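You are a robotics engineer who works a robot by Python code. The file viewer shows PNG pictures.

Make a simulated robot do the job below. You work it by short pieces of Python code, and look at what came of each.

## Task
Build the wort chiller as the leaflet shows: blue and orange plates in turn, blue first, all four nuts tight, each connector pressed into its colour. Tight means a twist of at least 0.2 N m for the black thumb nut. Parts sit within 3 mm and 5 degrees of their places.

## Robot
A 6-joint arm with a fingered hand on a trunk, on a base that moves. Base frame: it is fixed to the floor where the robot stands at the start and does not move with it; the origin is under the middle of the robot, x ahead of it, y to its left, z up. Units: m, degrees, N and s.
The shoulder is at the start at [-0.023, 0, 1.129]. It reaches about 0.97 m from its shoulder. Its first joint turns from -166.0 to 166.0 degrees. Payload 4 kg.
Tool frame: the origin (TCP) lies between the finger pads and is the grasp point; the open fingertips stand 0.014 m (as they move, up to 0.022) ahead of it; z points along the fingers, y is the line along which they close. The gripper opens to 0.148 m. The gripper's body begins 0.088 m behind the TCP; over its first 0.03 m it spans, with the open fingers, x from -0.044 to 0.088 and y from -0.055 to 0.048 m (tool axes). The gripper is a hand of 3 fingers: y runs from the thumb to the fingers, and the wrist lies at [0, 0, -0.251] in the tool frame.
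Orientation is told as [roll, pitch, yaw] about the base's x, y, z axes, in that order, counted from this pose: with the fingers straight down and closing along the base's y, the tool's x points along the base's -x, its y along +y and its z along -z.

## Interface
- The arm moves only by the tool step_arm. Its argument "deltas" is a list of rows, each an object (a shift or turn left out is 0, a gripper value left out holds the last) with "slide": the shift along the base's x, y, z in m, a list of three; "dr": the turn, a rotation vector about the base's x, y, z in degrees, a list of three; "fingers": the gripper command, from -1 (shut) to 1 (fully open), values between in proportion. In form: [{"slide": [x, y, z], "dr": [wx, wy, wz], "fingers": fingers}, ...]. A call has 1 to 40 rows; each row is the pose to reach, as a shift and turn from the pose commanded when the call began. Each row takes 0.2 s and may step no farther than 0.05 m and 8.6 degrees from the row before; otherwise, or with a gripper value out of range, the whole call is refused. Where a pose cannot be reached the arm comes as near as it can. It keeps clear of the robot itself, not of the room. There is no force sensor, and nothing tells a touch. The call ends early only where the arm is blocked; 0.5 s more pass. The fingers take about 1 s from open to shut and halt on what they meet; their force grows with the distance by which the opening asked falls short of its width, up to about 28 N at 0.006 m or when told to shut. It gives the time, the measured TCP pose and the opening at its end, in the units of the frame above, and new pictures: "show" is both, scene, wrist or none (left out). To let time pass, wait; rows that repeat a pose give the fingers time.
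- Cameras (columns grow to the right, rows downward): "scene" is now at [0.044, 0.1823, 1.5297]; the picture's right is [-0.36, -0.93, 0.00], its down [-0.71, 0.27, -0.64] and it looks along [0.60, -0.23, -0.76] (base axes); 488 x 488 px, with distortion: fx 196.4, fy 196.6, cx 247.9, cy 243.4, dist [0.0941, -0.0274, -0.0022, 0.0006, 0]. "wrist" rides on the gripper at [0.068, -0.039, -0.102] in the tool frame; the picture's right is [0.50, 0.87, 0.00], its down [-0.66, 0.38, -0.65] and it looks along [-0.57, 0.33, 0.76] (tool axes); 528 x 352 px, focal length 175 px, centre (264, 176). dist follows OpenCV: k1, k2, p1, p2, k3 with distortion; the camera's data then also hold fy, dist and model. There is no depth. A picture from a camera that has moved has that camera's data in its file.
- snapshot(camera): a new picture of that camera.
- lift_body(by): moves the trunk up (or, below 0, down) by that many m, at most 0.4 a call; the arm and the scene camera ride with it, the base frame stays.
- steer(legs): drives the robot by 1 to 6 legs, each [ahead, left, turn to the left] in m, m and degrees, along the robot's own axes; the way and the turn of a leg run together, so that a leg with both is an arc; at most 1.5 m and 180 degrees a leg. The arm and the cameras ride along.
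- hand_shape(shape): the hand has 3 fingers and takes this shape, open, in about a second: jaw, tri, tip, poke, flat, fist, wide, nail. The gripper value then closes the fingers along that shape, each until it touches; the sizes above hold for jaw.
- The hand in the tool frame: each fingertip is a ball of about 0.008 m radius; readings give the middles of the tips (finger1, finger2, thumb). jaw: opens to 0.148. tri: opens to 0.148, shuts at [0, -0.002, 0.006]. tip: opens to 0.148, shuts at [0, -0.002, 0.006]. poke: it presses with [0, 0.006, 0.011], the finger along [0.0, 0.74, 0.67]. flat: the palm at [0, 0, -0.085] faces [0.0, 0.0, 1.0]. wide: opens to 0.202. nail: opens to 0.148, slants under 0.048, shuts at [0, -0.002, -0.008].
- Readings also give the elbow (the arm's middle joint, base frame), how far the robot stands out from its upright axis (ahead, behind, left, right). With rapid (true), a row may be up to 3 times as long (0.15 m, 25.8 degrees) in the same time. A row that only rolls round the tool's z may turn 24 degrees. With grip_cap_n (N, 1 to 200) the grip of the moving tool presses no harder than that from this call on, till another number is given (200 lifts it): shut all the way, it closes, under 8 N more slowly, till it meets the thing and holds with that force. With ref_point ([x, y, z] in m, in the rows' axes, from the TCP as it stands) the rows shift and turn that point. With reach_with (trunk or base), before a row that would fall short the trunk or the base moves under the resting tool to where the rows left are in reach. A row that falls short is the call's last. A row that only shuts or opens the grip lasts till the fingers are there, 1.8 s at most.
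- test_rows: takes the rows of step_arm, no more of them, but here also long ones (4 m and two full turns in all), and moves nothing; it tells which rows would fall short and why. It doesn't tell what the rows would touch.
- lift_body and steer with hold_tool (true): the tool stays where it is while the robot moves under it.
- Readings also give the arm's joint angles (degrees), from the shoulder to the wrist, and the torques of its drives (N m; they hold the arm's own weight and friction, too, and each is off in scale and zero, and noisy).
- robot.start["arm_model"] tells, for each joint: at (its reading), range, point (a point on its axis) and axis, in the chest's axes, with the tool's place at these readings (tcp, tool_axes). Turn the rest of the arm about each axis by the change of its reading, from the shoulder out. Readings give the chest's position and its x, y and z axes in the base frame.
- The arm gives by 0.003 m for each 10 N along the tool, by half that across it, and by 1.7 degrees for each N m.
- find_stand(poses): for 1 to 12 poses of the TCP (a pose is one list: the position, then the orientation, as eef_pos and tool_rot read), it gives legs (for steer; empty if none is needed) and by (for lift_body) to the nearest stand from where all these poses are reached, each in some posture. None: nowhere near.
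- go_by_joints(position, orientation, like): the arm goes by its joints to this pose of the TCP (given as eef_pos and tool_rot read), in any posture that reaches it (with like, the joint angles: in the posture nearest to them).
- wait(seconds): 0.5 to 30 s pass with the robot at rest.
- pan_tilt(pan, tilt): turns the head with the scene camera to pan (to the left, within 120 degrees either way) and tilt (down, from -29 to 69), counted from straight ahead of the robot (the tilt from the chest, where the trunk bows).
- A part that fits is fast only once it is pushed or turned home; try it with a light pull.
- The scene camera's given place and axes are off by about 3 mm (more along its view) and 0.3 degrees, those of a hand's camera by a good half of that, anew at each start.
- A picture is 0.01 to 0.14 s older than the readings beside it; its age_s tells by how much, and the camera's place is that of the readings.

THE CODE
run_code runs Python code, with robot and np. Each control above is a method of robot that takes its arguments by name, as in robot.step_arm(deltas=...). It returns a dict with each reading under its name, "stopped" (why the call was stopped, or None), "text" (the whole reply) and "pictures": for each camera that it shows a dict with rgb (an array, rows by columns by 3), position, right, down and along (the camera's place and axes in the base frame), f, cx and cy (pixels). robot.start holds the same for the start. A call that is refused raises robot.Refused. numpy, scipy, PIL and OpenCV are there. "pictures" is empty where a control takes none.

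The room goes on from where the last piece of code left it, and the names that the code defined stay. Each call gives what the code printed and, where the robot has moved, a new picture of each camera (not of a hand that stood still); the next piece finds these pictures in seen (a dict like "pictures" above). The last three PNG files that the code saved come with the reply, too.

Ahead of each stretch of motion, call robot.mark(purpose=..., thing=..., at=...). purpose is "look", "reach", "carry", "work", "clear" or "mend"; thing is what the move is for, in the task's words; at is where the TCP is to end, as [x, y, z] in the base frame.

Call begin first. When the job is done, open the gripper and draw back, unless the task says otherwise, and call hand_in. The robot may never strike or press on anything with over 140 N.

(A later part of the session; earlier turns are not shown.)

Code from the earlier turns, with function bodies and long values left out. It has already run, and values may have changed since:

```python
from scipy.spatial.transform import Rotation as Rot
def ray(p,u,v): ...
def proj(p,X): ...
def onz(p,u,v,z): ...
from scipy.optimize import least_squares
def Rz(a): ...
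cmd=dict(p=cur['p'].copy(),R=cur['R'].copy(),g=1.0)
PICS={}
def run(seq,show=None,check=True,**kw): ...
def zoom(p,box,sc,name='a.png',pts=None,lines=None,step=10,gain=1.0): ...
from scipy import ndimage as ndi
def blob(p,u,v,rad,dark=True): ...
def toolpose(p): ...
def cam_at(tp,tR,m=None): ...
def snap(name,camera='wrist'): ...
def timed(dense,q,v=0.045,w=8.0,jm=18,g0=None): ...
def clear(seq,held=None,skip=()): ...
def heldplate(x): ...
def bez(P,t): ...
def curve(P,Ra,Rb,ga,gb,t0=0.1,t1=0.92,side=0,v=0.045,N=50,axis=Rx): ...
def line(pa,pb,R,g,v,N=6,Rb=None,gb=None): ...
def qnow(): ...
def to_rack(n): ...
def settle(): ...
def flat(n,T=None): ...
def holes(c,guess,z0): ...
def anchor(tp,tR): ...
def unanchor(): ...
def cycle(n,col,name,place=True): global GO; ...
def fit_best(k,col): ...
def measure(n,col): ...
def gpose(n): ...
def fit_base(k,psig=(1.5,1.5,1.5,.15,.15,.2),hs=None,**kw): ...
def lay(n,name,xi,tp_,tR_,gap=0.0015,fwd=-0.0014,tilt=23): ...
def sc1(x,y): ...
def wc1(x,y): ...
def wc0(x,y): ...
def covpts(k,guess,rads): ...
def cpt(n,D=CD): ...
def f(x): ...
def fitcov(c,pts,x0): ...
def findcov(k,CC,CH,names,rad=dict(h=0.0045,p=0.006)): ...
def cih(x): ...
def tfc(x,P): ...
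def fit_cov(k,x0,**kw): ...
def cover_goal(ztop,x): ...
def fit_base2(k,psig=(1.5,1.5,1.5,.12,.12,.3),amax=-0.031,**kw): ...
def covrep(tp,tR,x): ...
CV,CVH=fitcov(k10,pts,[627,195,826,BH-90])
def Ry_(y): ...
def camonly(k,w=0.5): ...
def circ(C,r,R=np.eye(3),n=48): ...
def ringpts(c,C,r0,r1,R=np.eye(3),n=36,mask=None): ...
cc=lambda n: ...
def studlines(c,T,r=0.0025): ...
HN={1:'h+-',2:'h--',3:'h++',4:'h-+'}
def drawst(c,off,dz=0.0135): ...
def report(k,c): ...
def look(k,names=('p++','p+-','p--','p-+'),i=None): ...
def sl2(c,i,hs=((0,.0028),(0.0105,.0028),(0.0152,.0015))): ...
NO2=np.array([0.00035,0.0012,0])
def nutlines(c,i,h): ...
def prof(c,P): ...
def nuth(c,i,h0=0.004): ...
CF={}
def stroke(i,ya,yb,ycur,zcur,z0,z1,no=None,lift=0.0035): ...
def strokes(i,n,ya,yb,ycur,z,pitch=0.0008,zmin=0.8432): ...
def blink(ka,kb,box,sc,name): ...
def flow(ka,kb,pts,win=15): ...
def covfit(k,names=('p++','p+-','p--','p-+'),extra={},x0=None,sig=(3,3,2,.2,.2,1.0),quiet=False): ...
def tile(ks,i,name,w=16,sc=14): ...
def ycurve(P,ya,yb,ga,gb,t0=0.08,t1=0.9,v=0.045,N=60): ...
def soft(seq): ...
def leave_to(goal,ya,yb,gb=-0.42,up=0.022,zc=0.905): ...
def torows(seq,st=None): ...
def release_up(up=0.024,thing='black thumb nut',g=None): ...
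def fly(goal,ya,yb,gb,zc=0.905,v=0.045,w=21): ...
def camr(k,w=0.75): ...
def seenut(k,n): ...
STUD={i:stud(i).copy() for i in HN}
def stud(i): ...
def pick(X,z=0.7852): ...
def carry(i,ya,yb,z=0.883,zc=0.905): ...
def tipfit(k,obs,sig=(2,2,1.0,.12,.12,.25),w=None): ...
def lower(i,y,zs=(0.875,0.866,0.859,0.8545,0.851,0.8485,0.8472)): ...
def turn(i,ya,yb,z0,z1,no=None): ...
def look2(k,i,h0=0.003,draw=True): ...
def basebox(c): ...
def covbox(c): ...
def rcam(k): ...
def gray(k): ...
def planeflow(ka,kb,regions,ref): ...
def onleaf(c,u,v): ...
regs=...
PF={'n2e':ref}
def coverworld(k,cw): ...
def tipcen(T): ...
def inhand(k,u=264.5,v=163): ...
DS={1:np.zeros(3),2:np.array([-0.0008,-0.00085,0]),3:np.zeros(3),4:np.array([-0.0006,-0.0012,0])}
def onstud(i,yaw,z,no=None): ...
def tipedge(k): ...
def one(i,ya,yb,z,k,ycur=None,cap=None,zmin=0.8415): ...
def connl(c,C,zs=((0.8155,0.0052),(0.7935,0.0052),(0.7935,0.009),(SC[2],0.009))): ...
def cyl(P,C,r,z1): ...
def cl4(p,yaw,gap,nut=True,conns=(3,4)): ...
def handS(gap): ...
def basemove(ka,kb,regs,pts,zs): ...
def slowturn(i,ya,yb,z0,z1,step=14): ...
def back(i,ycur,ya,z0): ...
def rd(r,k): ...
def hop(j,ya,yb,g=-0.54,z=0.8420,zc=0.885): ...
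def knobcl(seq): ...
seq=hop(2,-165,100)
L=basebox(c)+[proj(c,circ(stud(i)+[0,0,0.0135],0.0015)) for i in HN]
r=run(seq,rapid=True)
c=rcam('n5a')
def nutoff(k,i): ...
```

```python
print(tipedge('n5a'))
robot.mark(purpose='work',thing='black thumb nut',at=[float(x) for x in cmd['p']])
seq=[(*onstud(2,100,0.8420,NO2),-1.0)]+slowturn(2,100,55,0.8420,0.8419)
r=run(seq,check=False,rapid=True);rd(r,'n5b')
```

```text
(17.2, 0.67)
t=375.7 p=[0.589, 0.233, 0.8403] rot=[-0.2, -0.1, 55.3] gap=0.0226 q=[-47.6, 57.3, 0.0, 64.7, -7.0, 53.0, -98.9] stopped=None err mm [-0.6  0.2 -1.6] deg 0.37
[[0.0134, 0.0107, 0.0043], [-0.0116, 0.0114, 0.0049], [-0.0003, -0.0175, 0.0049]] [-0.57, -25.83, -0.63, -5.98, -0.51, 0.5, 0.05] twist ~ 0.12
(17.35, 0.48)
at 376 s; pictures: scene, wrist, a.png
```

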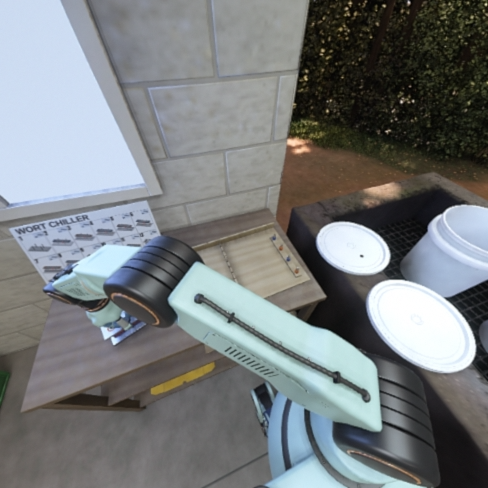

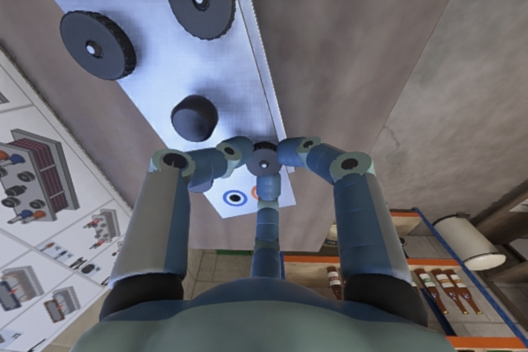

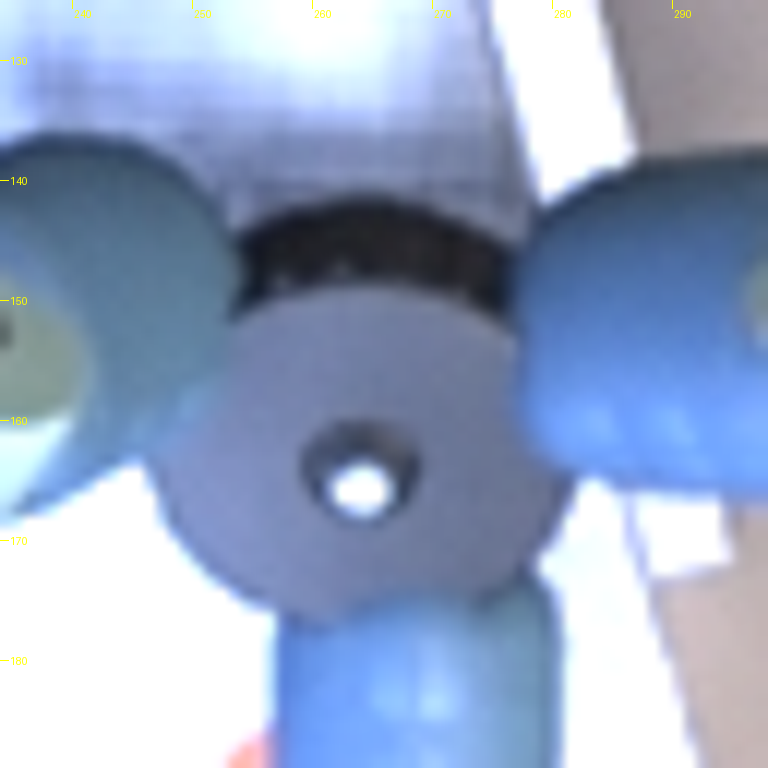

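```python
def tighten(i,y,yend,z,k,step=36,goal=0.30):
    n=0
    while y>yend+5:
        y2=max(yend,y-step);r=run(slowturn(i,y,y2,z,z,step=12.5),check=False,rapid=True);y=y2;n+=1
        T=r['joint torques'][6]+0.07;print('  yaw',y,r['fingertips'],r['joint torques'],'twist',round(T,2))
        if T>=goal or r['stopped']:break
        step=36 if T<0.2 else 18
    snap(k)
    try:print(tipedge(k))
    except Exception as e:print(e)
    zoom(rcam(k),(234,125,298,189),12,'a.png',gain=1.5);return y,T
y,T=tighten(2,55,-51,0.8418,'n5c')
```

```text
t=376.7 p=[0.589, 0.2327, 0.8403] rot=[-0.2, -0.4, 19.5] gap=0.0225 q=[-47.6, 57.1, 0.0, 65.2, -7.2, 52.7, -63.1] stopped=None err mm [-0.1  0.5 -1.5] deg 0.67
  yaw 19 [[0.0134, 0.0107, 0.0043], [-0.0131, 0.0102, 0.0046], [-0.0003, -0.0175, 0.0049]] [-0.36, -25.49, -0.77, -5.1, -0.59, 1.16, 0.08] twist 0.15
t=377.7 p=[0.5891, 0.2328, 0.8403] rot=[0.0, 0.0, -16.5] gap=0.0225 q=[-47.6, 57.3, 0.0, 64.7, -7.0, 53.2, -27.2] stopped=None err mm [ 0.7  0.9 -1.5] deg 0.5
  yaw -17 [[0.0138, 0.0099, 0.0032], [-0.0131, 0.0102, 0.0046], [-0.0003, -0.0175, 0.0049]] [-1.86, -24.12, -0.58, -4.84, -0.15, 1.59, 0.12] twist 0.19
t=378.7 p=[0.5917, 0.232, 0.8406] rot=[-0.1, 0.2, -50.2] gap=0.0226 q=[-47.4, 57.2, 0.0, 64.8, -6.6, 53.1, 6.0] stopped=None err mm [ 4.  -0.2 -1.2] deg 0.83
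  yaw -51 [[0.0177, 0.0059, 0.0052], [-0.007, 0.0138, 0.0036], [-0.0004, -0.0184, 0.0048]] [-5.09, -23.82, -0.72, -3.61, 1.43, 1.93, 0.43] twist 0.5
(16.28, 1.86)
at 379 s; pictures: scene, wrist, a.png
```

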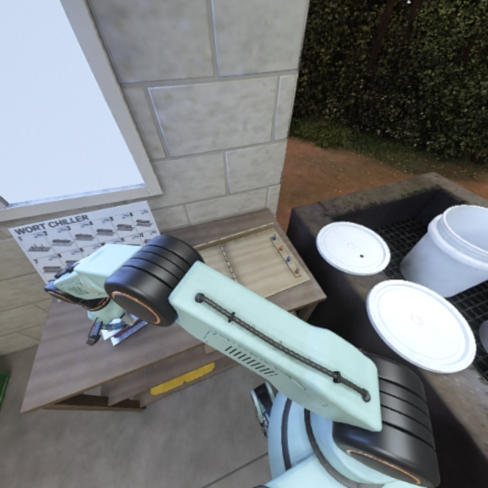

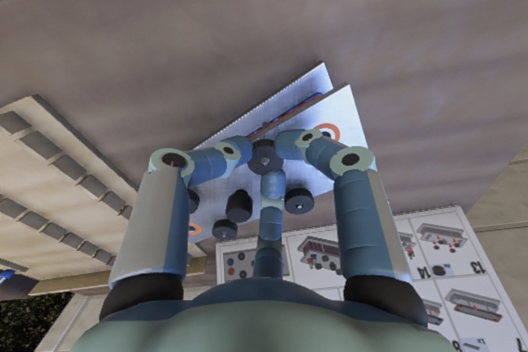

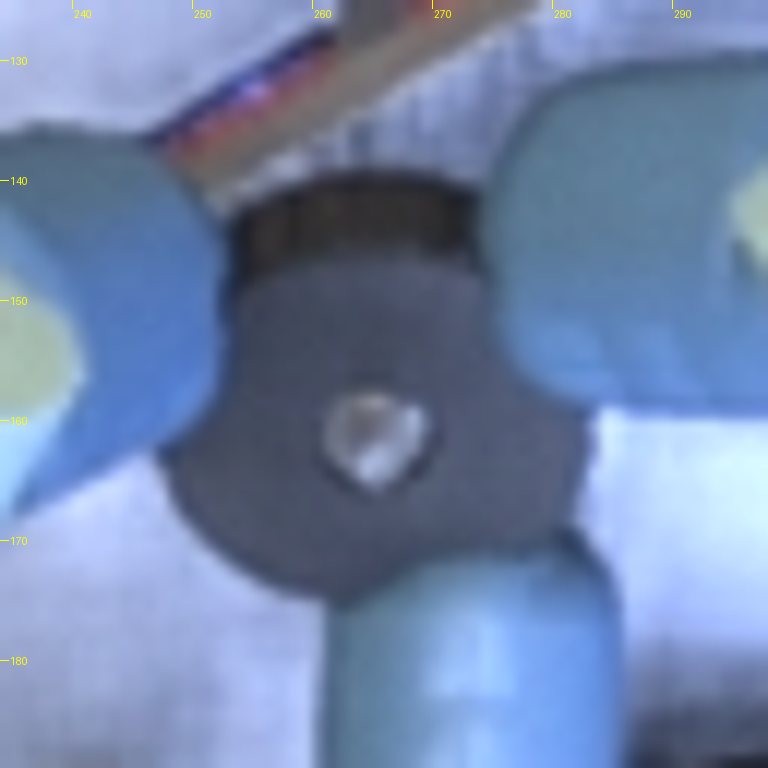

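```python
r=release_up(0.024,g=-0.56);print(r['fingertips'],r['joint torques']);snap('n5d')
d4=nutoff('n5d',4);d3=nutoff('n5d',3)
seq=hop(4,-51,72,zc=0.878);print(len(seq),knobcl(seq))
c=rcam('n5d');L=basebox(c)+[proj(c,circ(stud(i)+[0,0,0.0135],0.0015)) for i in HN]
zoom(c,(160,40,380,240),5,'b.png',lines=L,step=20)
```

```text
t=380.4 p=[0.5873, 0.2312, 0.8645] rot=[0.0, 0.3, -50.9] gap=0.0323 q=[-47.7, 54.7, 0.0, 65.8, -6.4, 54.8, 6.9] stopped=None err mm [-0.4 -1.  -1.3] deg 0.32
[[0.0206, 0.0099, 0.0063], [-0.0167, 0.0143, 0.0044], [-0.0002, -0.0232, 0.0055]] [-3.19, -23.37, -0.7, -6.5, 0.11, 0.15, -0.08]
stud 4 (np.float64(297.67), np.float64(190.83), np.float64(7.4)) offset mm [ 1.2 -0.9  0. ] DS [-0.6 -1.2  0. ]
stud 3 (np.float64(224.46), np.float64(225.26), np.float64(57.9)) offset mm [  8.9 -13.6   0. ] DS [-0.2  0.1  0. ]
10 k:17.7 2:20.1 k:12.5 k:11.3 k:18.9 4:17.0 4:10.0 4:4.9 4:2.9 4:2.9
at 380 s; pictures: scene, wrist, b.png
```

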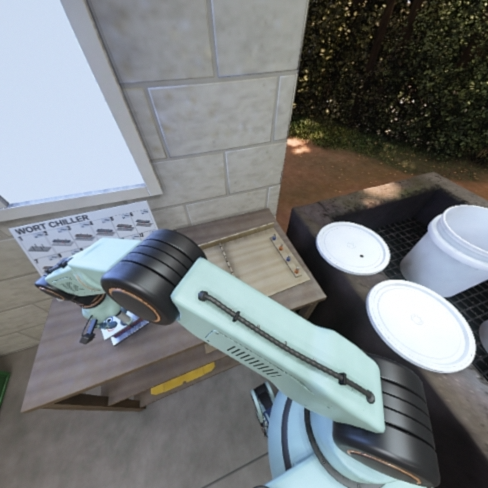

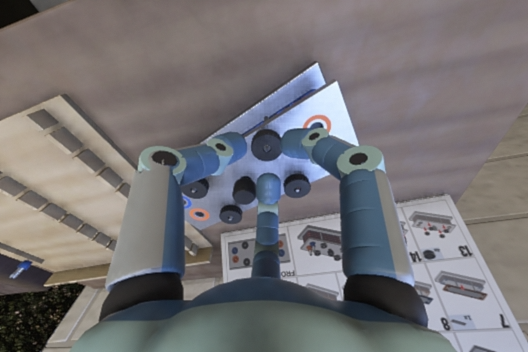

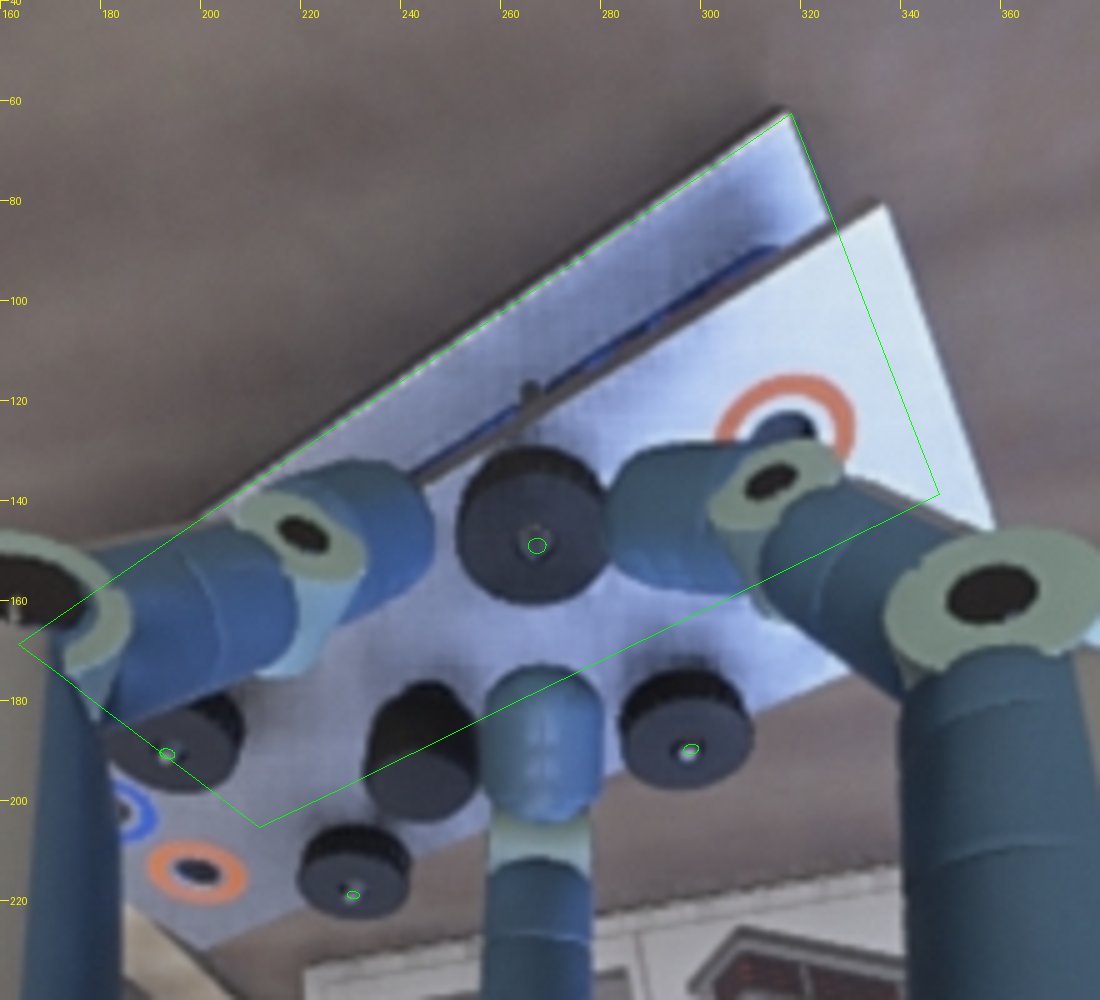

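```python
DS[4]=np.array([-0.0001,-0.0010,0])
seq=hop(4,-51,72,zc=0.878);r=run(seq,rapid=True);print(r['fingertips']);snap('n6a');d=nutoff('n6a',4);print(tipedge('n6a'))
zoom(rcam('n6a'),(224,115,308,199),9,'b.png',gain=1.4)
if np.linalg.norm(d-DS[4])<0.0025:
    robot.mark(purpose='work',thing='black thumb nut',at=[float(x) for x in cmd['p']])
    r=run([(*onstud(4,72,0.8418,NO2),-1.0)]+slowturn(4,72,22,0.8418,0.8418),check=False,rapid=True);T=r['joint torques'][6]+0.07;print(r['fingertips'],'twist',round(T,2))
    y=22
    if T<0.3:y,T=tighten(4,22,-116,0.8418,'n6b',step=36 if T<0.2 else 18)
```

```text
t=382.7 p=[0.6474, 0.2454, 0.8408] rot=[0.2, 0.0, 72.1] gap=0.0322 q=[-45.1, 67.9, 0.0, 41.3, -5.6, 65.7, -120.2] stopped=None err mm [-0.  -0.2 -1.2] deg 0.22
[[0.0211, 0.0115, 0.006], [-0.0206, 0.0117, 0.0061], [-0.0002, -0.0242, 0.0062]]
stud 4 (np.float64(264.69), np.float64(165.51), np.float64(11.9)) offset mm [-0.8  0.5  0. ] DS [-0.1 -1.   0. ]
(16.92, 1.03)
t=384.8 p=[0.6465, 0.2446, 0.8401] rot=[0.1, -0.1, 22.1] gap=0.022 q=[-45.1, 67.7, 0.0, 42.1, -5.7, 65.0, -70.1] stopped=None err mm [-0.4 -0.1 -1.7] deg 0.17
[[0.0151, 0.0101, 0.0048], [-0.0156, 0.0101, 0.0049], [0.0005, -0.0163, 0.0045]] twist 0.07
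t=385.9 p=[0.6461, 0.2448, 0.8402] rot=[-0.1, 0.1, -14.2] gap=0.022 q=[-45.2, 68.0, 0.0, 41.3, -5.8, 65.8, -33.7] stopped=None err mm [-0.1  0.4 -1.6] deg 0.24
  yaw -14 [[0.0163, 0.0088, 0.0044], [-0.0156, 0.0101, 0.0049], [0.0005, -0.0163, 0.0045]] [-1.41, -27.51, -0.67, -7.68, -0.41, -0.04, -0.11] twist -0.04
t=387.0 p=[0.6458, 0.2451, 0.8406] rot=[-0.2, 0.1, -50.1] gap=0.022 q=[-45.2, 67.9, 0.0, 41.5, -5.7, 65.7, 2.1] stopped=None err mm [ 0.3  0.5 -1.2] deg 0.24
  yaw -50 [[0.0163, 0.0088, 0.0044], [-0.0142, 0.0091, 0.005], [0.0005, -0.0163, 0.0045]] [-0.73, -27.08, -0.58, -7.57, -0.6, 0.4, 0.0] twist 0.07
t=388.1 p=[0.6455, 0.2453, 0.8406] rot=[-0.2, 0.1, -86.0] gap=0.022 q=[-45.2, 67.7, 0.0, 42.0, -5.6, 65.2, 38.0] stopped=None err mm [ 0.5  0.1 -1.2] deg 0.22
  yaw -86 [[0.0163, 0.0088, 0.0044], [-0.0142, 0.0091, 0.005], [0.0005, -0.0163, 0.0045]] [-1.81, -27.51, -0.66, -6.71, -0.27, 0.67, -0.03] twist 0.04
t=389.1 p=[0.646, 0.2458, 0.84] rot=[-0.3, 0.1, -116.0] gap=0.0224 q=[-45.2, 67.6, 0.0, 42.3, -5.6, 64.9, 68.0] stopped=None err mm [ 1.1 -0.1 -1.8] deg 0.32
  yaw -116 [[0.0149, 0.0086, 0.005], [-0.0159, 0.0078, 0.0048], [0.0004, -0.0173, 0.0054]] [-3.22, -26.89, -0.65, -6.19, 0.15, 0.88, -0.07] twist 0.0
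(17.6, 0.16)
at 389 s; pictures: scene, wrist, b.png, a.png
```

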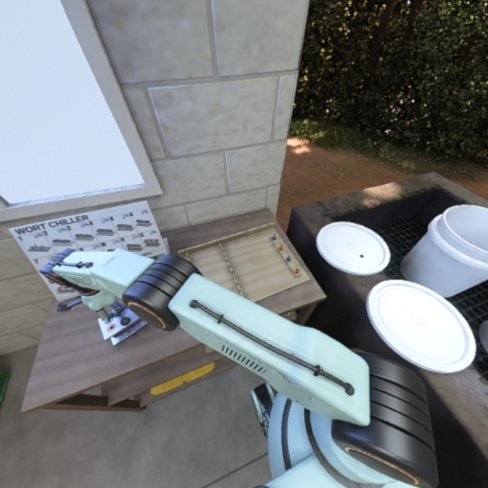

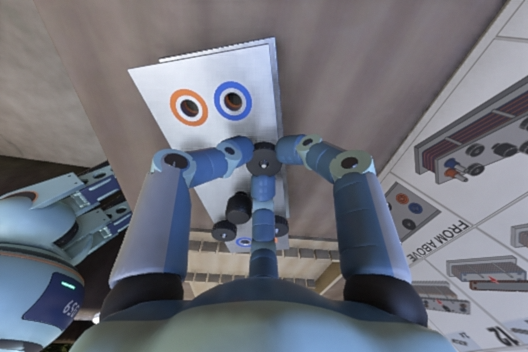

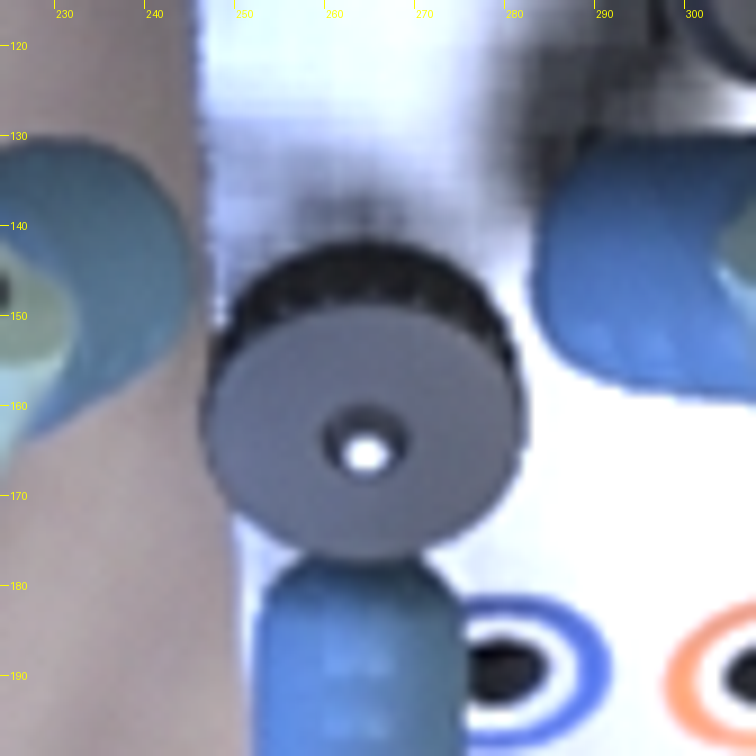

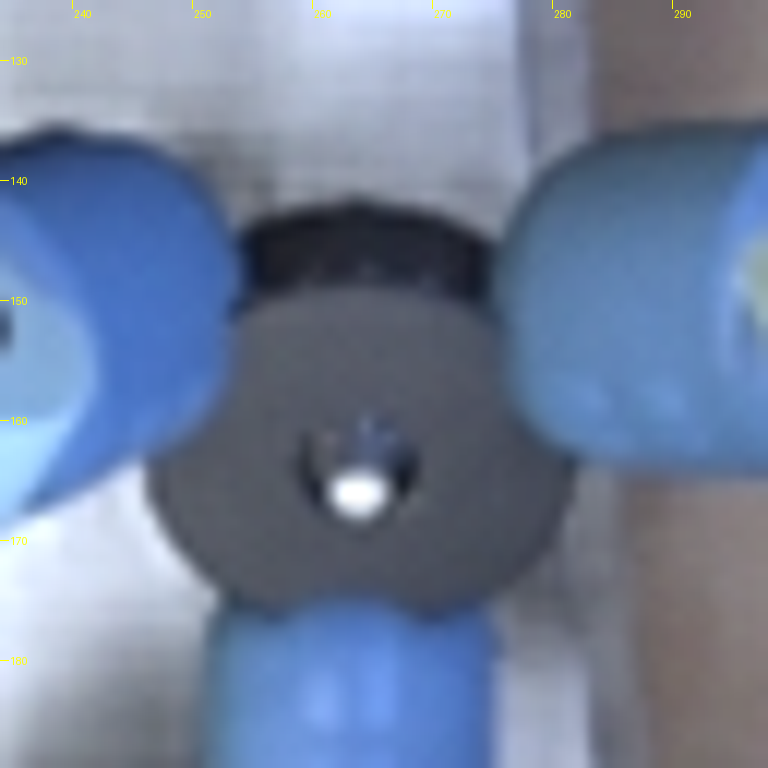

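```python
k='n6b';c=planeflow('n2e',k,regs[:4],rcam('n2e')) ;CF[k]=covfit(k,sig=(3,3,3,1,1,1));print(coverworld(k,c));print(coverworld(k,rcam(k)))
print('n2j',coverworld('n2j',PF['n2j']),coverworld('n2j',rcam('n2j')))
for k in('n2j','n6b'):
    cf=CF[k];T=stud(4)+[0,0,0.0135];b=blob(cf,264,165.5,3.2,dark=False);o,d=ray(cf,*b[:2]);C=cc(HN[4]);t=((C-o)[:2]@d[:2])/(d[:2]@d[:2]);print(k,'tip over cover',round(((o+t*d)[2]-CV[2])*1000,2),tipedge(k))
blink('n2j','n6b',(200,175,310,260),6,'a.png')
```

```text
n6b cam motion [ 1.67  0.4  -4.25  0.26 -0.07  0.2 ] 86 0.25
covfit n6b [ 0.37  1.24  2.04 -0.21  0.11 -0.24 10.48] {'p+-': 24, 'p--': 36, 'p-+': 36} rms px 0.05
([-1.88, -1.57, -1.62, -1.3], array([-0.13, -0.83, -1.59]), array([ 0.25, -0.21,  0.42]))
([-1.7, -1.42, -1.55, -1.27], array([-0.15, -1.11, -1.49]), array([ 0.21, -0.11,  0.24]))
n2j ([-1.04, -0.57, -0.83, -0.36], array([-0.46, -1.49, -0.7 ]), array([ 0.33, -0.13,  0.54])) ([-1.83, -1.33, -1.58, -1.08], array([-0.34, -1.5 , -1.45]), array([ 0.36, -0.18,  0.15]))
n2j tip over cover 13.63 (17.22, 0.65)
n6b tip over cover 15.0 (17.6, 0.16)
at 389 s; pictures: a.png
```

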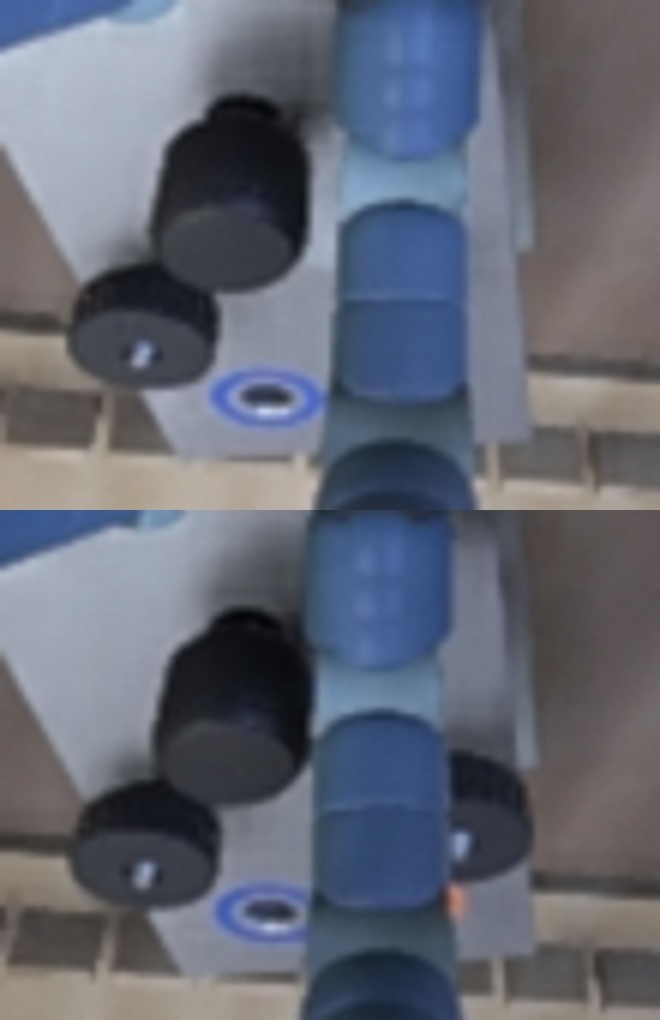

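```python
def tighten(i,y,yend,z,k,T=0,goal=0.30):
    while y>yend+5:
        step=64 if T<0.11 else 42 if T<0.22 else 20
        y2=max(yend,y-step);r=run(slowturn(i,y,y2,z,z,step=16),check=False,rapid=True);y=y2
        T=r['joint torques'][6]+0.07;print('  yaw',y,r['fingertips'],r['joint torques'],'twist',round(T,2))
        if T>=goal or r['stopped']:break
    snap(k)
    try:print(tipedge(k))
    except Exception as e:print(e)
    zoom(rcam(k),(234,125,298,189),12,'a.png',gain=1.5);return y,T
r=run(back(4,-116,74,0.8412)+slowturn(4,74,10,0.8412,0.8412,step=16),check=False,rapid=True);T=r['joint torques'][6]+0.07;print(r['fingertips'],r['joint torques'],'twist',round(T,2));y=10
if T<0.3:y,T=tighten(4,10,-116,0.8411,'n6c',T)
```

```text
t=393.2 p=[0.6469, 0.2438, 0.8391] rot=[0.1, 0.1, 10.1] gap=0.0238 q=[-45.1, 67.9, 0.0, 41.8, -5.7, 65.3, -58.1] stopped=None err mm [ 0.2 -0.7 -2.1] deg 0.17
[[0.017, 0.0064, 0.0037], [-0.0149, 0.0111, 0.0051], [-0.0002, -0.0154, 0.0046]] [-3.25, -29.32, -0.6, -9.64, 0.1, -0.39, -0.02] twist 0.05
t=394.6 p=[0.6413, 0.2494, 0.8399] rot=[-0.2, 0.2, -53.8] gap=0.0183 q=[-45.5, 67.9, 0.0, 41.7, -5.5, 65.5, 6.2] stopped=None err mm [-4.1  4.7 -1.2] deg 0.35
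  yaw -54 [[0.0038, -0.0005, -0.0004], [0.0043, 0.0097, -0.0036], [0.0, -0.0071, -0.0002]] [5.83, -28.99, -0.67, -8.42, -2.65, -0.28, -0.03] twist 0.04
t=395.9 p=[0.6435, 0.2481, 0.8428] rot=[-0.1, 0.4, -116.2] gap=0.0079 q=[-45.5, 67.4, 0.0, 42.5, -5.6, 64.7, 68.6] stopped=None err mm [-1.4  2.2  1.7] deg 0.46
  yaw -116 [[0.0107, -0.0104, 0.0003], [0.0108, 0.0026, -0.0043], [0.0007, -0.0055, 0.0015]] [2.54, -25.37, -0.69, -6.28, -1.71, 0.34, -0.06] twist 0.01
(17.47, 0.32)
at 396 s; pictures: scene, wrist, a.png
```

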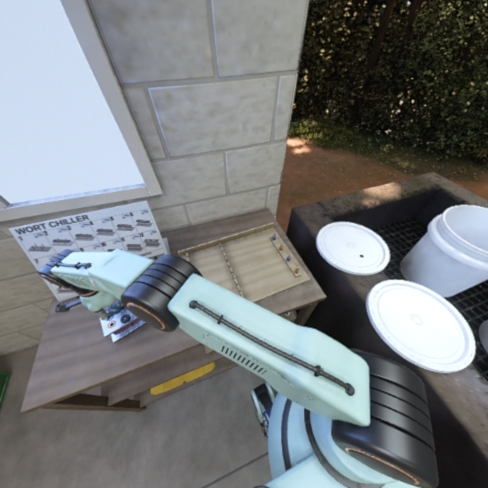

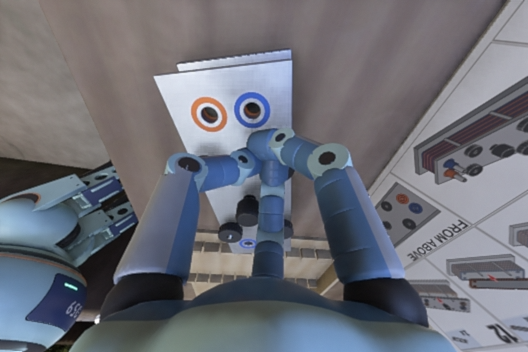

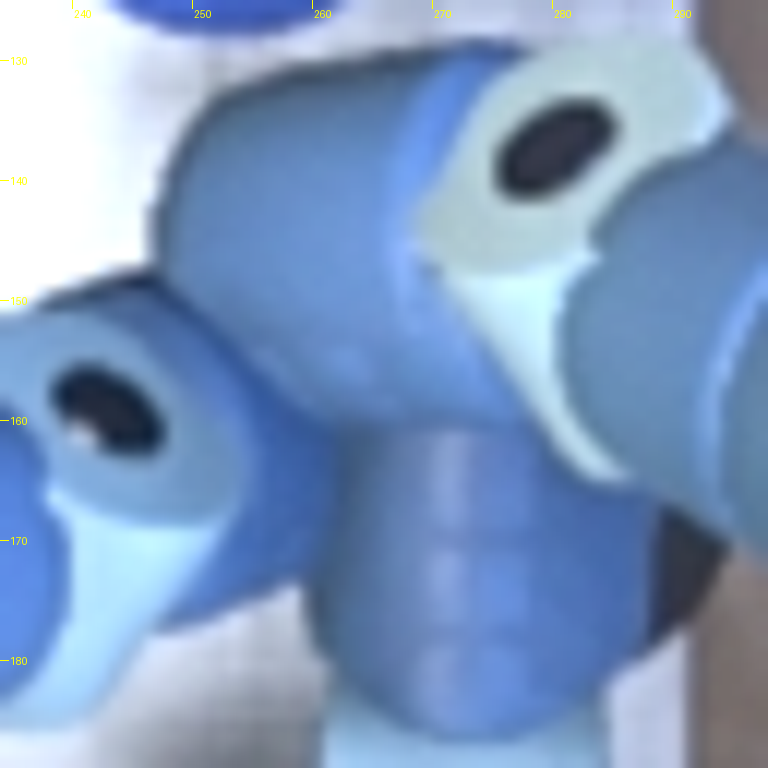

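```python
p0=cmd['p'].copy();R=cmd['R']
robot.mark(purpose='mend',thing='black thumb nut',at=[float(x) for x in p0+[0,0,0.026]])
r=run([(p0+[0,0,0.008],R,-0.9),(p0+[0,0,0.018],R,-0.7),(p0+[0,0,0.026],R,-0.5),(p0+[0,0,0.026],R,-0.5)],check=False);print(r['fingertips'],r['joint torques'])
snap('n6d');c=rcam('n6d');L=basebox(c)+[proj(c,circ(stud(i)+[0,0,0.0135],0.0015)) for i in HN]
zoom(c,(130,20,330,260),4,'a.png',lines=L,step=20,gain=1.2)
```

```text
t=397.1 p=[0.6452, 0.2444, 0.8669] rot=[0.0, 0.1, -115.9] gap=0.0372 q=[-45.4, 65.1, 0.0, 42.9, -5.7, 66.7, 68.1] stopped=None err mm [ 0.3 -1.5 -0.2] deg 0.14
[[0.0225, 0.0143, 0.0061], [-0.023, 0.0127, 0.0057], [-0.0005, -0.0266, 0.006]] [-3.56, -25.76, -0.77, -6.74, 0.06, -0.01, -0.03]
at 397 s; pictures: scene, wrist, a.png
```

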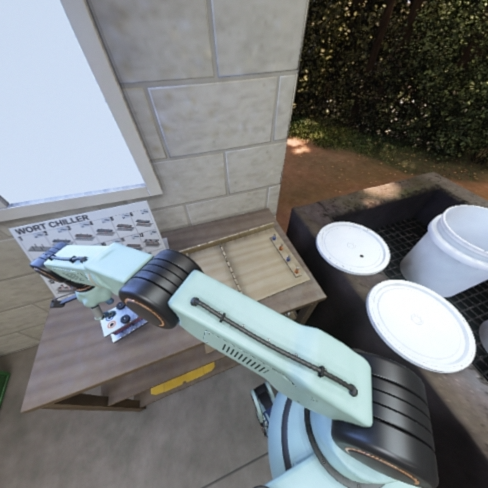

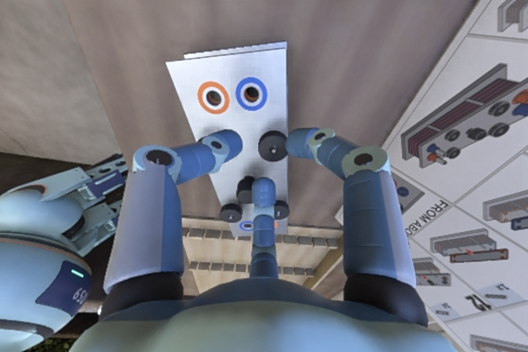

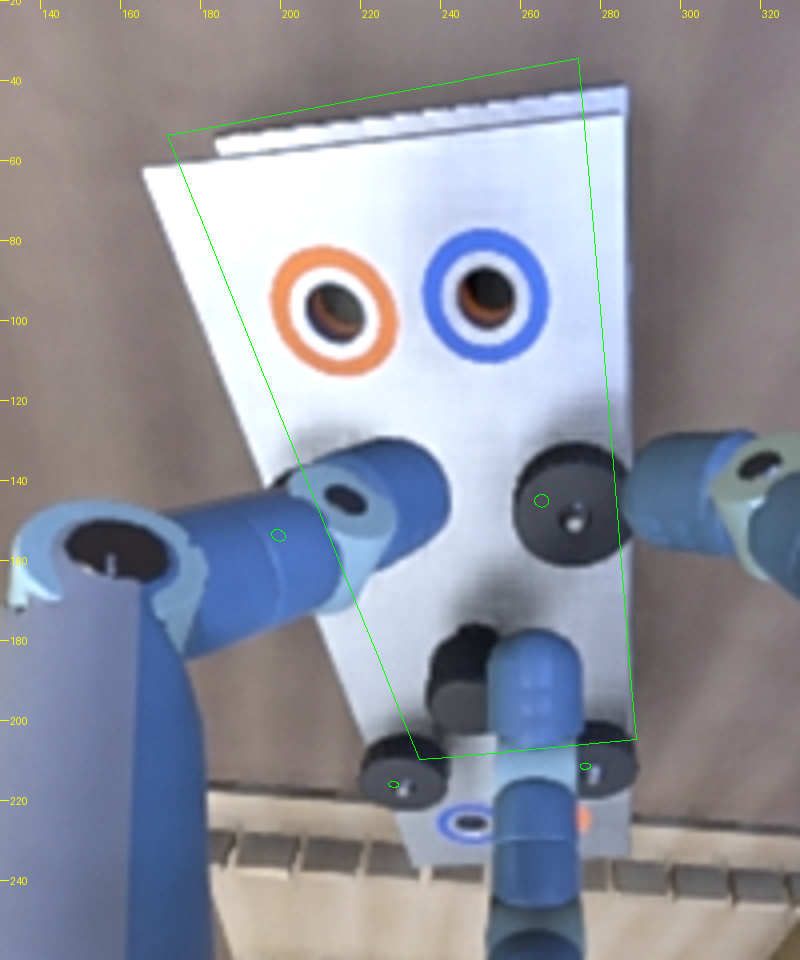

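```python
def refit(k,pts=None,tool=None,keepz=False):
    """move the model (CV,CVH,STUD) to where picture k shows the cover, the tool's pose taken from the readings"""
    global CV,CVH
    cw=tool or rcam(k);x0=None
    if pts:
        tp,tR=toolpose(PICS[k]);f=lambda y:(proj(cam_at(tp+np.r_[y[:2],2]/1000,Rz(y[2])@tR),np.array([cc(n) for n in pts]))-np.array(list(pts.values()))).ravel()
        y=least_squares(f,np.zeros(3)).x;x0=np.r_[y[:2],2,0,0,y[2],10.5]
    cf=covfit(k,x0=x0,sig=(30,30,3,.3,.3,10));Rr=cw['tR']@cf['tR'].T;w=Rot.from_matrix(Rr).as_rotvec(degrees=True)
    A=cf['tp']+Rr.T@np.array([0,0,0]);piv=np.r_[cf['tp'][:2],CV[2]];pw=cw['tp']+Rr@(piv-cf['tp'])
    F=lambda X:pw+Rz(w[2])@(X-piv)
    dz=pw[2]-piv[2];CVn=F(CV);print('moved',((CVn-CV)*1000).round(1),'turn',w.round(2))
    for i in STUD:
        z=STUD[i][2];STUD[i]=F(STUD[i]);STUD[i][2]=z
    CV=CVn;CVH=CVH+w[2];return cf
OLD=(CV.copy(),CVH,{i:STUD[i].copy() for i in STUD})
# first bring the cover model to its tightened place on the studs (picture n4d)
CV=CV+np.array([-0.2,-0.6,-1.9])/1000;CVH=CVH+0.5
cf=refit('n6d',{'p--':(213.5,98),'p-+':(251.3,94),'p+-':(247.5,225.6)})
print(CV,CVH,STUD)
c=rcam('n6d');L=covbox(c)+[proj(c,circ(stud(i)+[0,0,0.0135],0.0015)) for i in HN]+[proj(c,circ(cc(n),0.0105)) for n in('p++','p+-','p--','p-+')]
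zoom(c,(130,20,330,260),4,'a.png',lines=L,step=20,gain=1.2)
d=nutoff('n6d',4);zoom(c,(250,125,300,170),16,'b.png',gain=1.8,lines=L)
```

```text
covfit n6d [-8.84  3.88  0.87 -0.18 -0.08  3.06 10.47] {'p++': 6, 'p+-': 24, 'p--': 36, 'p-+': 36} rms px 0.06
moved [ 5.7 -3.1  0.1] turn [ 0.18  0.08 -3.06]
[0.6324 0.1916 0.8267] -80.69535673375673 {1: array([0.6117, 0.1433, 0.8284]), 2: array([0.597 , 0.2329, 0.8284]), 3: array([0.6693, 0.153 , 0.8284]), 4: array([0.6547, 0.2425, 0.8284])}
stud 4 (np.float64(273.82), np.float64(151.13), np.float64(10.2)) offset mm [-0.7 -1.2  0. ] DS [-0.1 -1.   0. ]
at 397 s; pictures: a.png, b.png
```

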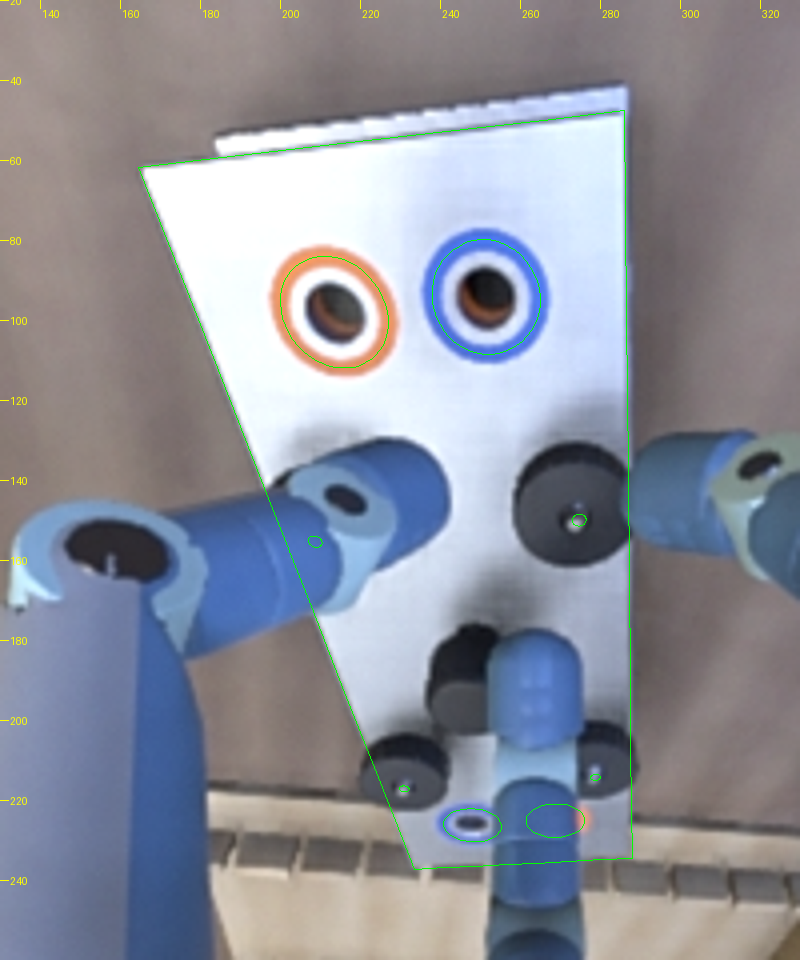

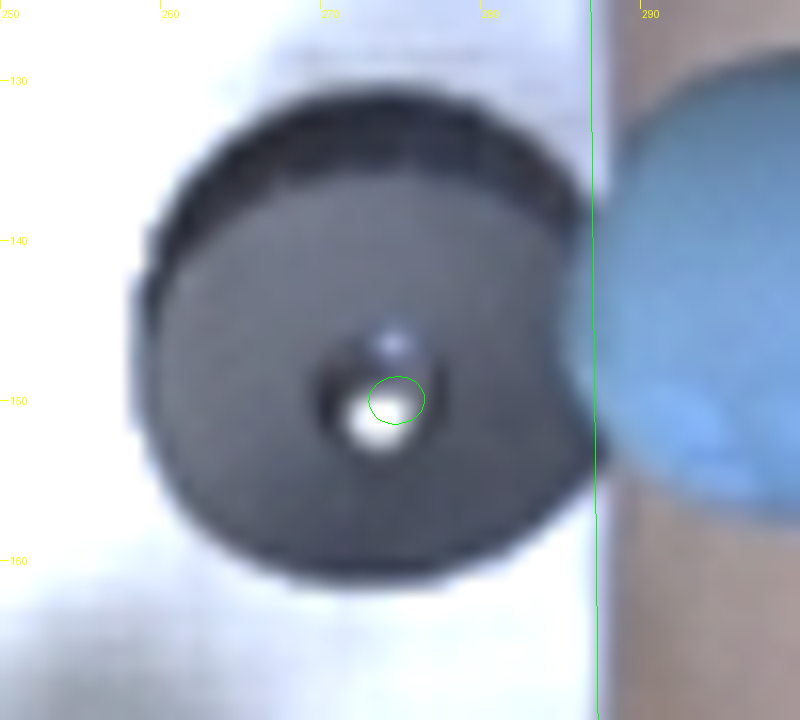

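```python
DS[4]=np.array([-0.0006,-0.0005,0]);DS[2]=np.array([-0.0006,-0.0003,0])
p0=cmd['p'].copy();pg=onstud(4,71,0.8408,NO2)[0];robot.mark(purpose='mend',thing='black thumb nut',at=[float(x) for x in pg])
dense=ycurve([p0,np.r_[pg[:2],0.866],np.r_[pg[:2],0.860],pg+[0,0,0.012]],-116,71,-0.5,-0.54,t0=0.0,t1=1.0,v=0.01)+line(pg+[0,0,0.012],pg,Ry_(71),-0.54,0.006)
seq,Q=timed(dense,qnow(),v=0.01,w=23,jm=23);print(len(seq),knobcl(seq))
r=run(seq,rapid=True);print(r['fingertips'],r['joint torques']);snap('n6e');d=nutoff('n6e',4);print(tipedge('n6e'))
zoom(rcam('n6e'),(224,115,308,199),9,'b.png',gain=1.4)
```

```text
12 4:14.9 4:14.1 4:13.6 k:12.3 k:10.1 4:11.2 4:9.5 4:7.9 4:6.0 4:3.9 k:3.4 k:3.1
t=399.8 p=[0.6547, 0.2416, 0.8403] rot=[0.2, 0.0, 70.9] gap=0.0348 q=[-44.5, 69.5, 0.0, 38.1, -5.5, 67.3, -119.8] stopped=None err mm [-0.6 -0.3 -0.5] deg 0.22
[[0.022, 0.013, 0.0056], [-0.0223, 0.0116, 0.0067], [-0.0004, -0.0245, 0.0063]] [-3.17, -26.04, -0.82, -6.69, 0.03, 0.01, -0.02]
stud 4 (np.float64(265.83), np.float64(166.04), np.float64(11.8)) offset mm [-1.5  1.2  0. ] DS [-0.6 -0.5  0. ]
(17.63, 0.12)
at 400 s; pictures: scene, wrist, b.png
```

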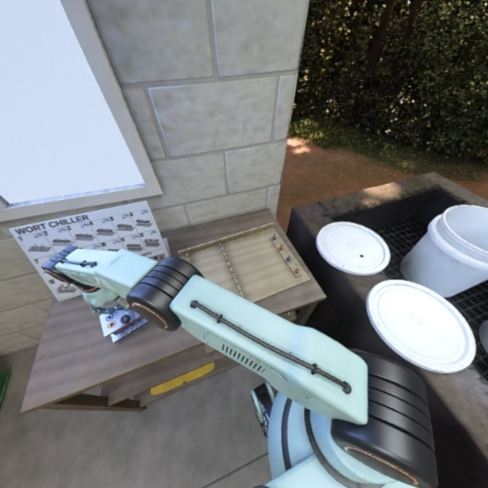

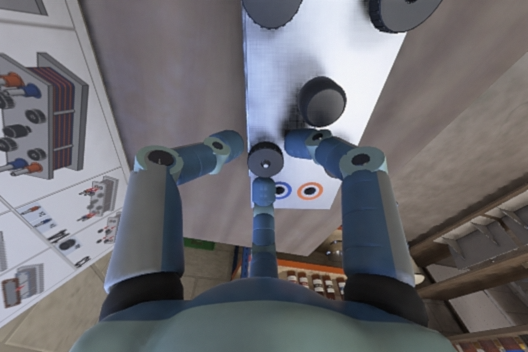

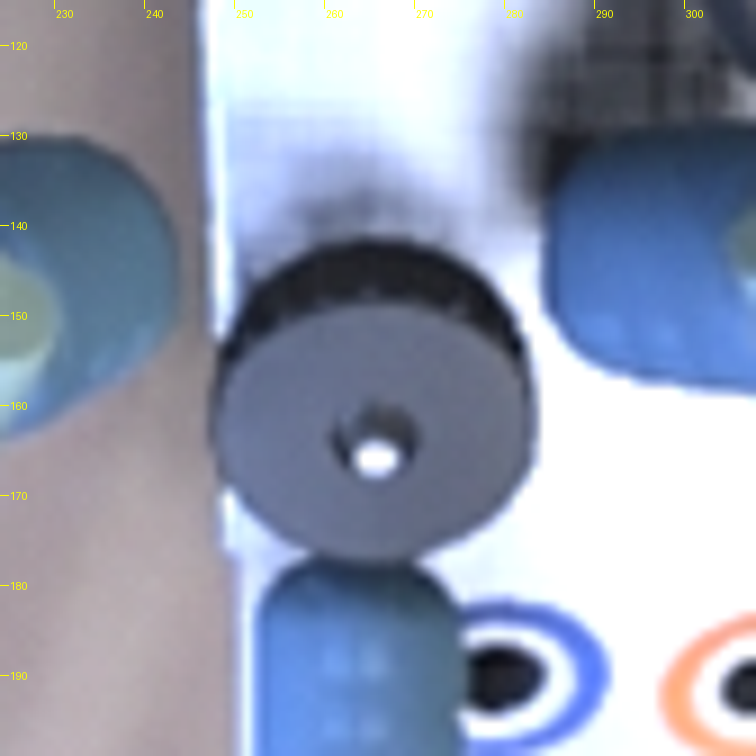

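```python
DS[4]=np.array([-0.001,0.0,0])
def gripok(r):
    T=np.array(r['fingertips']);return np.linalg.norm(T[:,:2]-tipcen(T),axis=1).mean()>0.0158 and T[:,2].min()>0.0025
def tighten(i,y,yend,z,k,T=0,goal=0.29,pre=[],**kw):
    ok=True
    while y>yend+5:
        step=60 if T<0.11 else 40 if T<0.22 else 20
        y2=max(yend,y-step);r=run(pre+slowturn(i,y,y2,z,z,step=15),check=False,rapid=True,**kw);y=y2;pre=[]
        T=r['joint torques'][6]+0.07;ok=gripok(r);print('  yaw',y,r['fingertips'],r['joint torques'],'twist',round(T,2),ok)
        if T>=goal or r['stopped'] or not ok:break
    snap(k)
    try:print(tipedge(k))
    except Exception as e:print(e)
    zoom(rcam(k),(234,125,298,189),12,'a.png',gain=1.5);return y,T
robot.mark(purpose='work',thing='black thumb nut',at=[float(x) for x in cmd['p']])
y,T=tighten(4,71,-119,0.8395,'n6f',pre=[(*onstud(4,71,0.8406,NO2),-1.0)],grip_cap_n=22)
```

```text
t=402.1 p=[0.6524, 0.2413, 0.8394] rot=[0.0, -0.1, 11.1] gap=0.0194 q=[-44.6, 68.9, 0.0, 39.7, -5.7, 66.3, -59.7] stopped=None err mm [-1.8 -0.1 -0.1] deg 0.14
  yaw 11 [[0.0155, 0.0014, 0.004], [-0.0089, 0.0177, 0.0055], [-0.0001, -0.0166, 0.0057]] [-0.1, -25.78, -0.55, -8.54, -0.71, -1.32, 0.08] twist 0.15 True
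t=403.3 p=[0.6503, 0.245, 0.8367] rot=[-0.2, 0.2, -28.9] gap=0.0141 q=[-44.9, 69.3, 0.0, 39.1, -5.5, 66.8, -19.4] stopped=None err mm [-3.1  3.8 -2.8] deg 0.3
  yaw -29 [[0.0047, -0.0019, 0.0002], [0.0061, 0.0111, -0.0013], [-0.0004, -0.0106, 0.0037]] [6.41, -28.97, -0.54, -8.57, -2.86, -0.41, -0.02] twist 0.05 False
(18.96, -1.59)
at 403 s; pictures: scene, wrist, a.png
```

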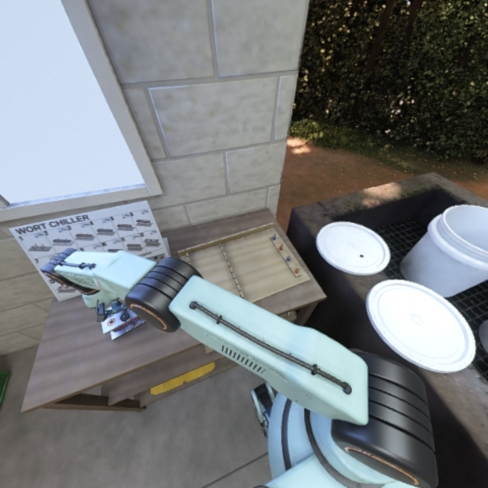

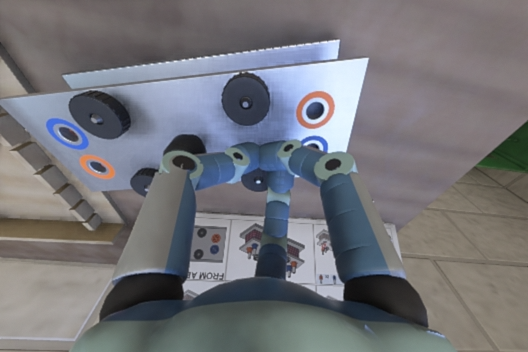

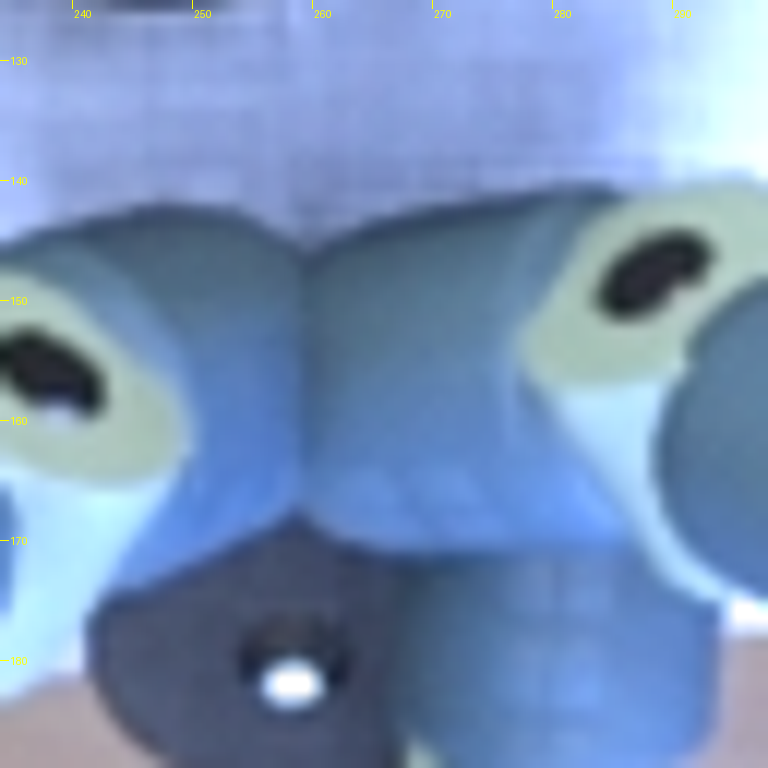

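```python
p0=cmd['p'].copy();R=cmd['R']
robot.mark(purpose='mend',thing='black thumb nut',at=[float(x) for x in p0+[0,0,0.027]])
r=run([(p0+[0,0,0.008],R,-0.85),(p0+[0,0,0.018],R,-0.7),(p0+[0,0,0.027],R,-0.52),(p0+[0,0,0.027],R,-0.52)],check=False);print(r['fingertips'],r['joint torques'])
snap('n6g');c=rcam('n6g');L=covbox(c)+[proj(c,circ(stud(i)+[0,0,0.0135],0.0015)) for i in HN]
zoom(c,(0,20,400,240),3,'a.png',lines=L,step=20,gain=1.2)
```

```text
t=404.6 p=[0.6545, 0.2412, 0.8653] rot=[-0.1, 0.1, -28.8] gap=0.0338 q=[-44.8, 66.9, 0.0, 39.3, -5.6, 68.8, -19.9] stopped=None err mm [ 1.1 -0.  -1.2] deg 0.25
[[0.0209, 0.0116, 0.0061], [-0.0199, 0.0129, 0.0054], [0.0004, -0.0254, 0.0062]] [-2.99, -25.3, -0.51, -7.23, 0.06, 0.12, -0.12]
at 405 s; pictures: scene, wrist, a.png
```

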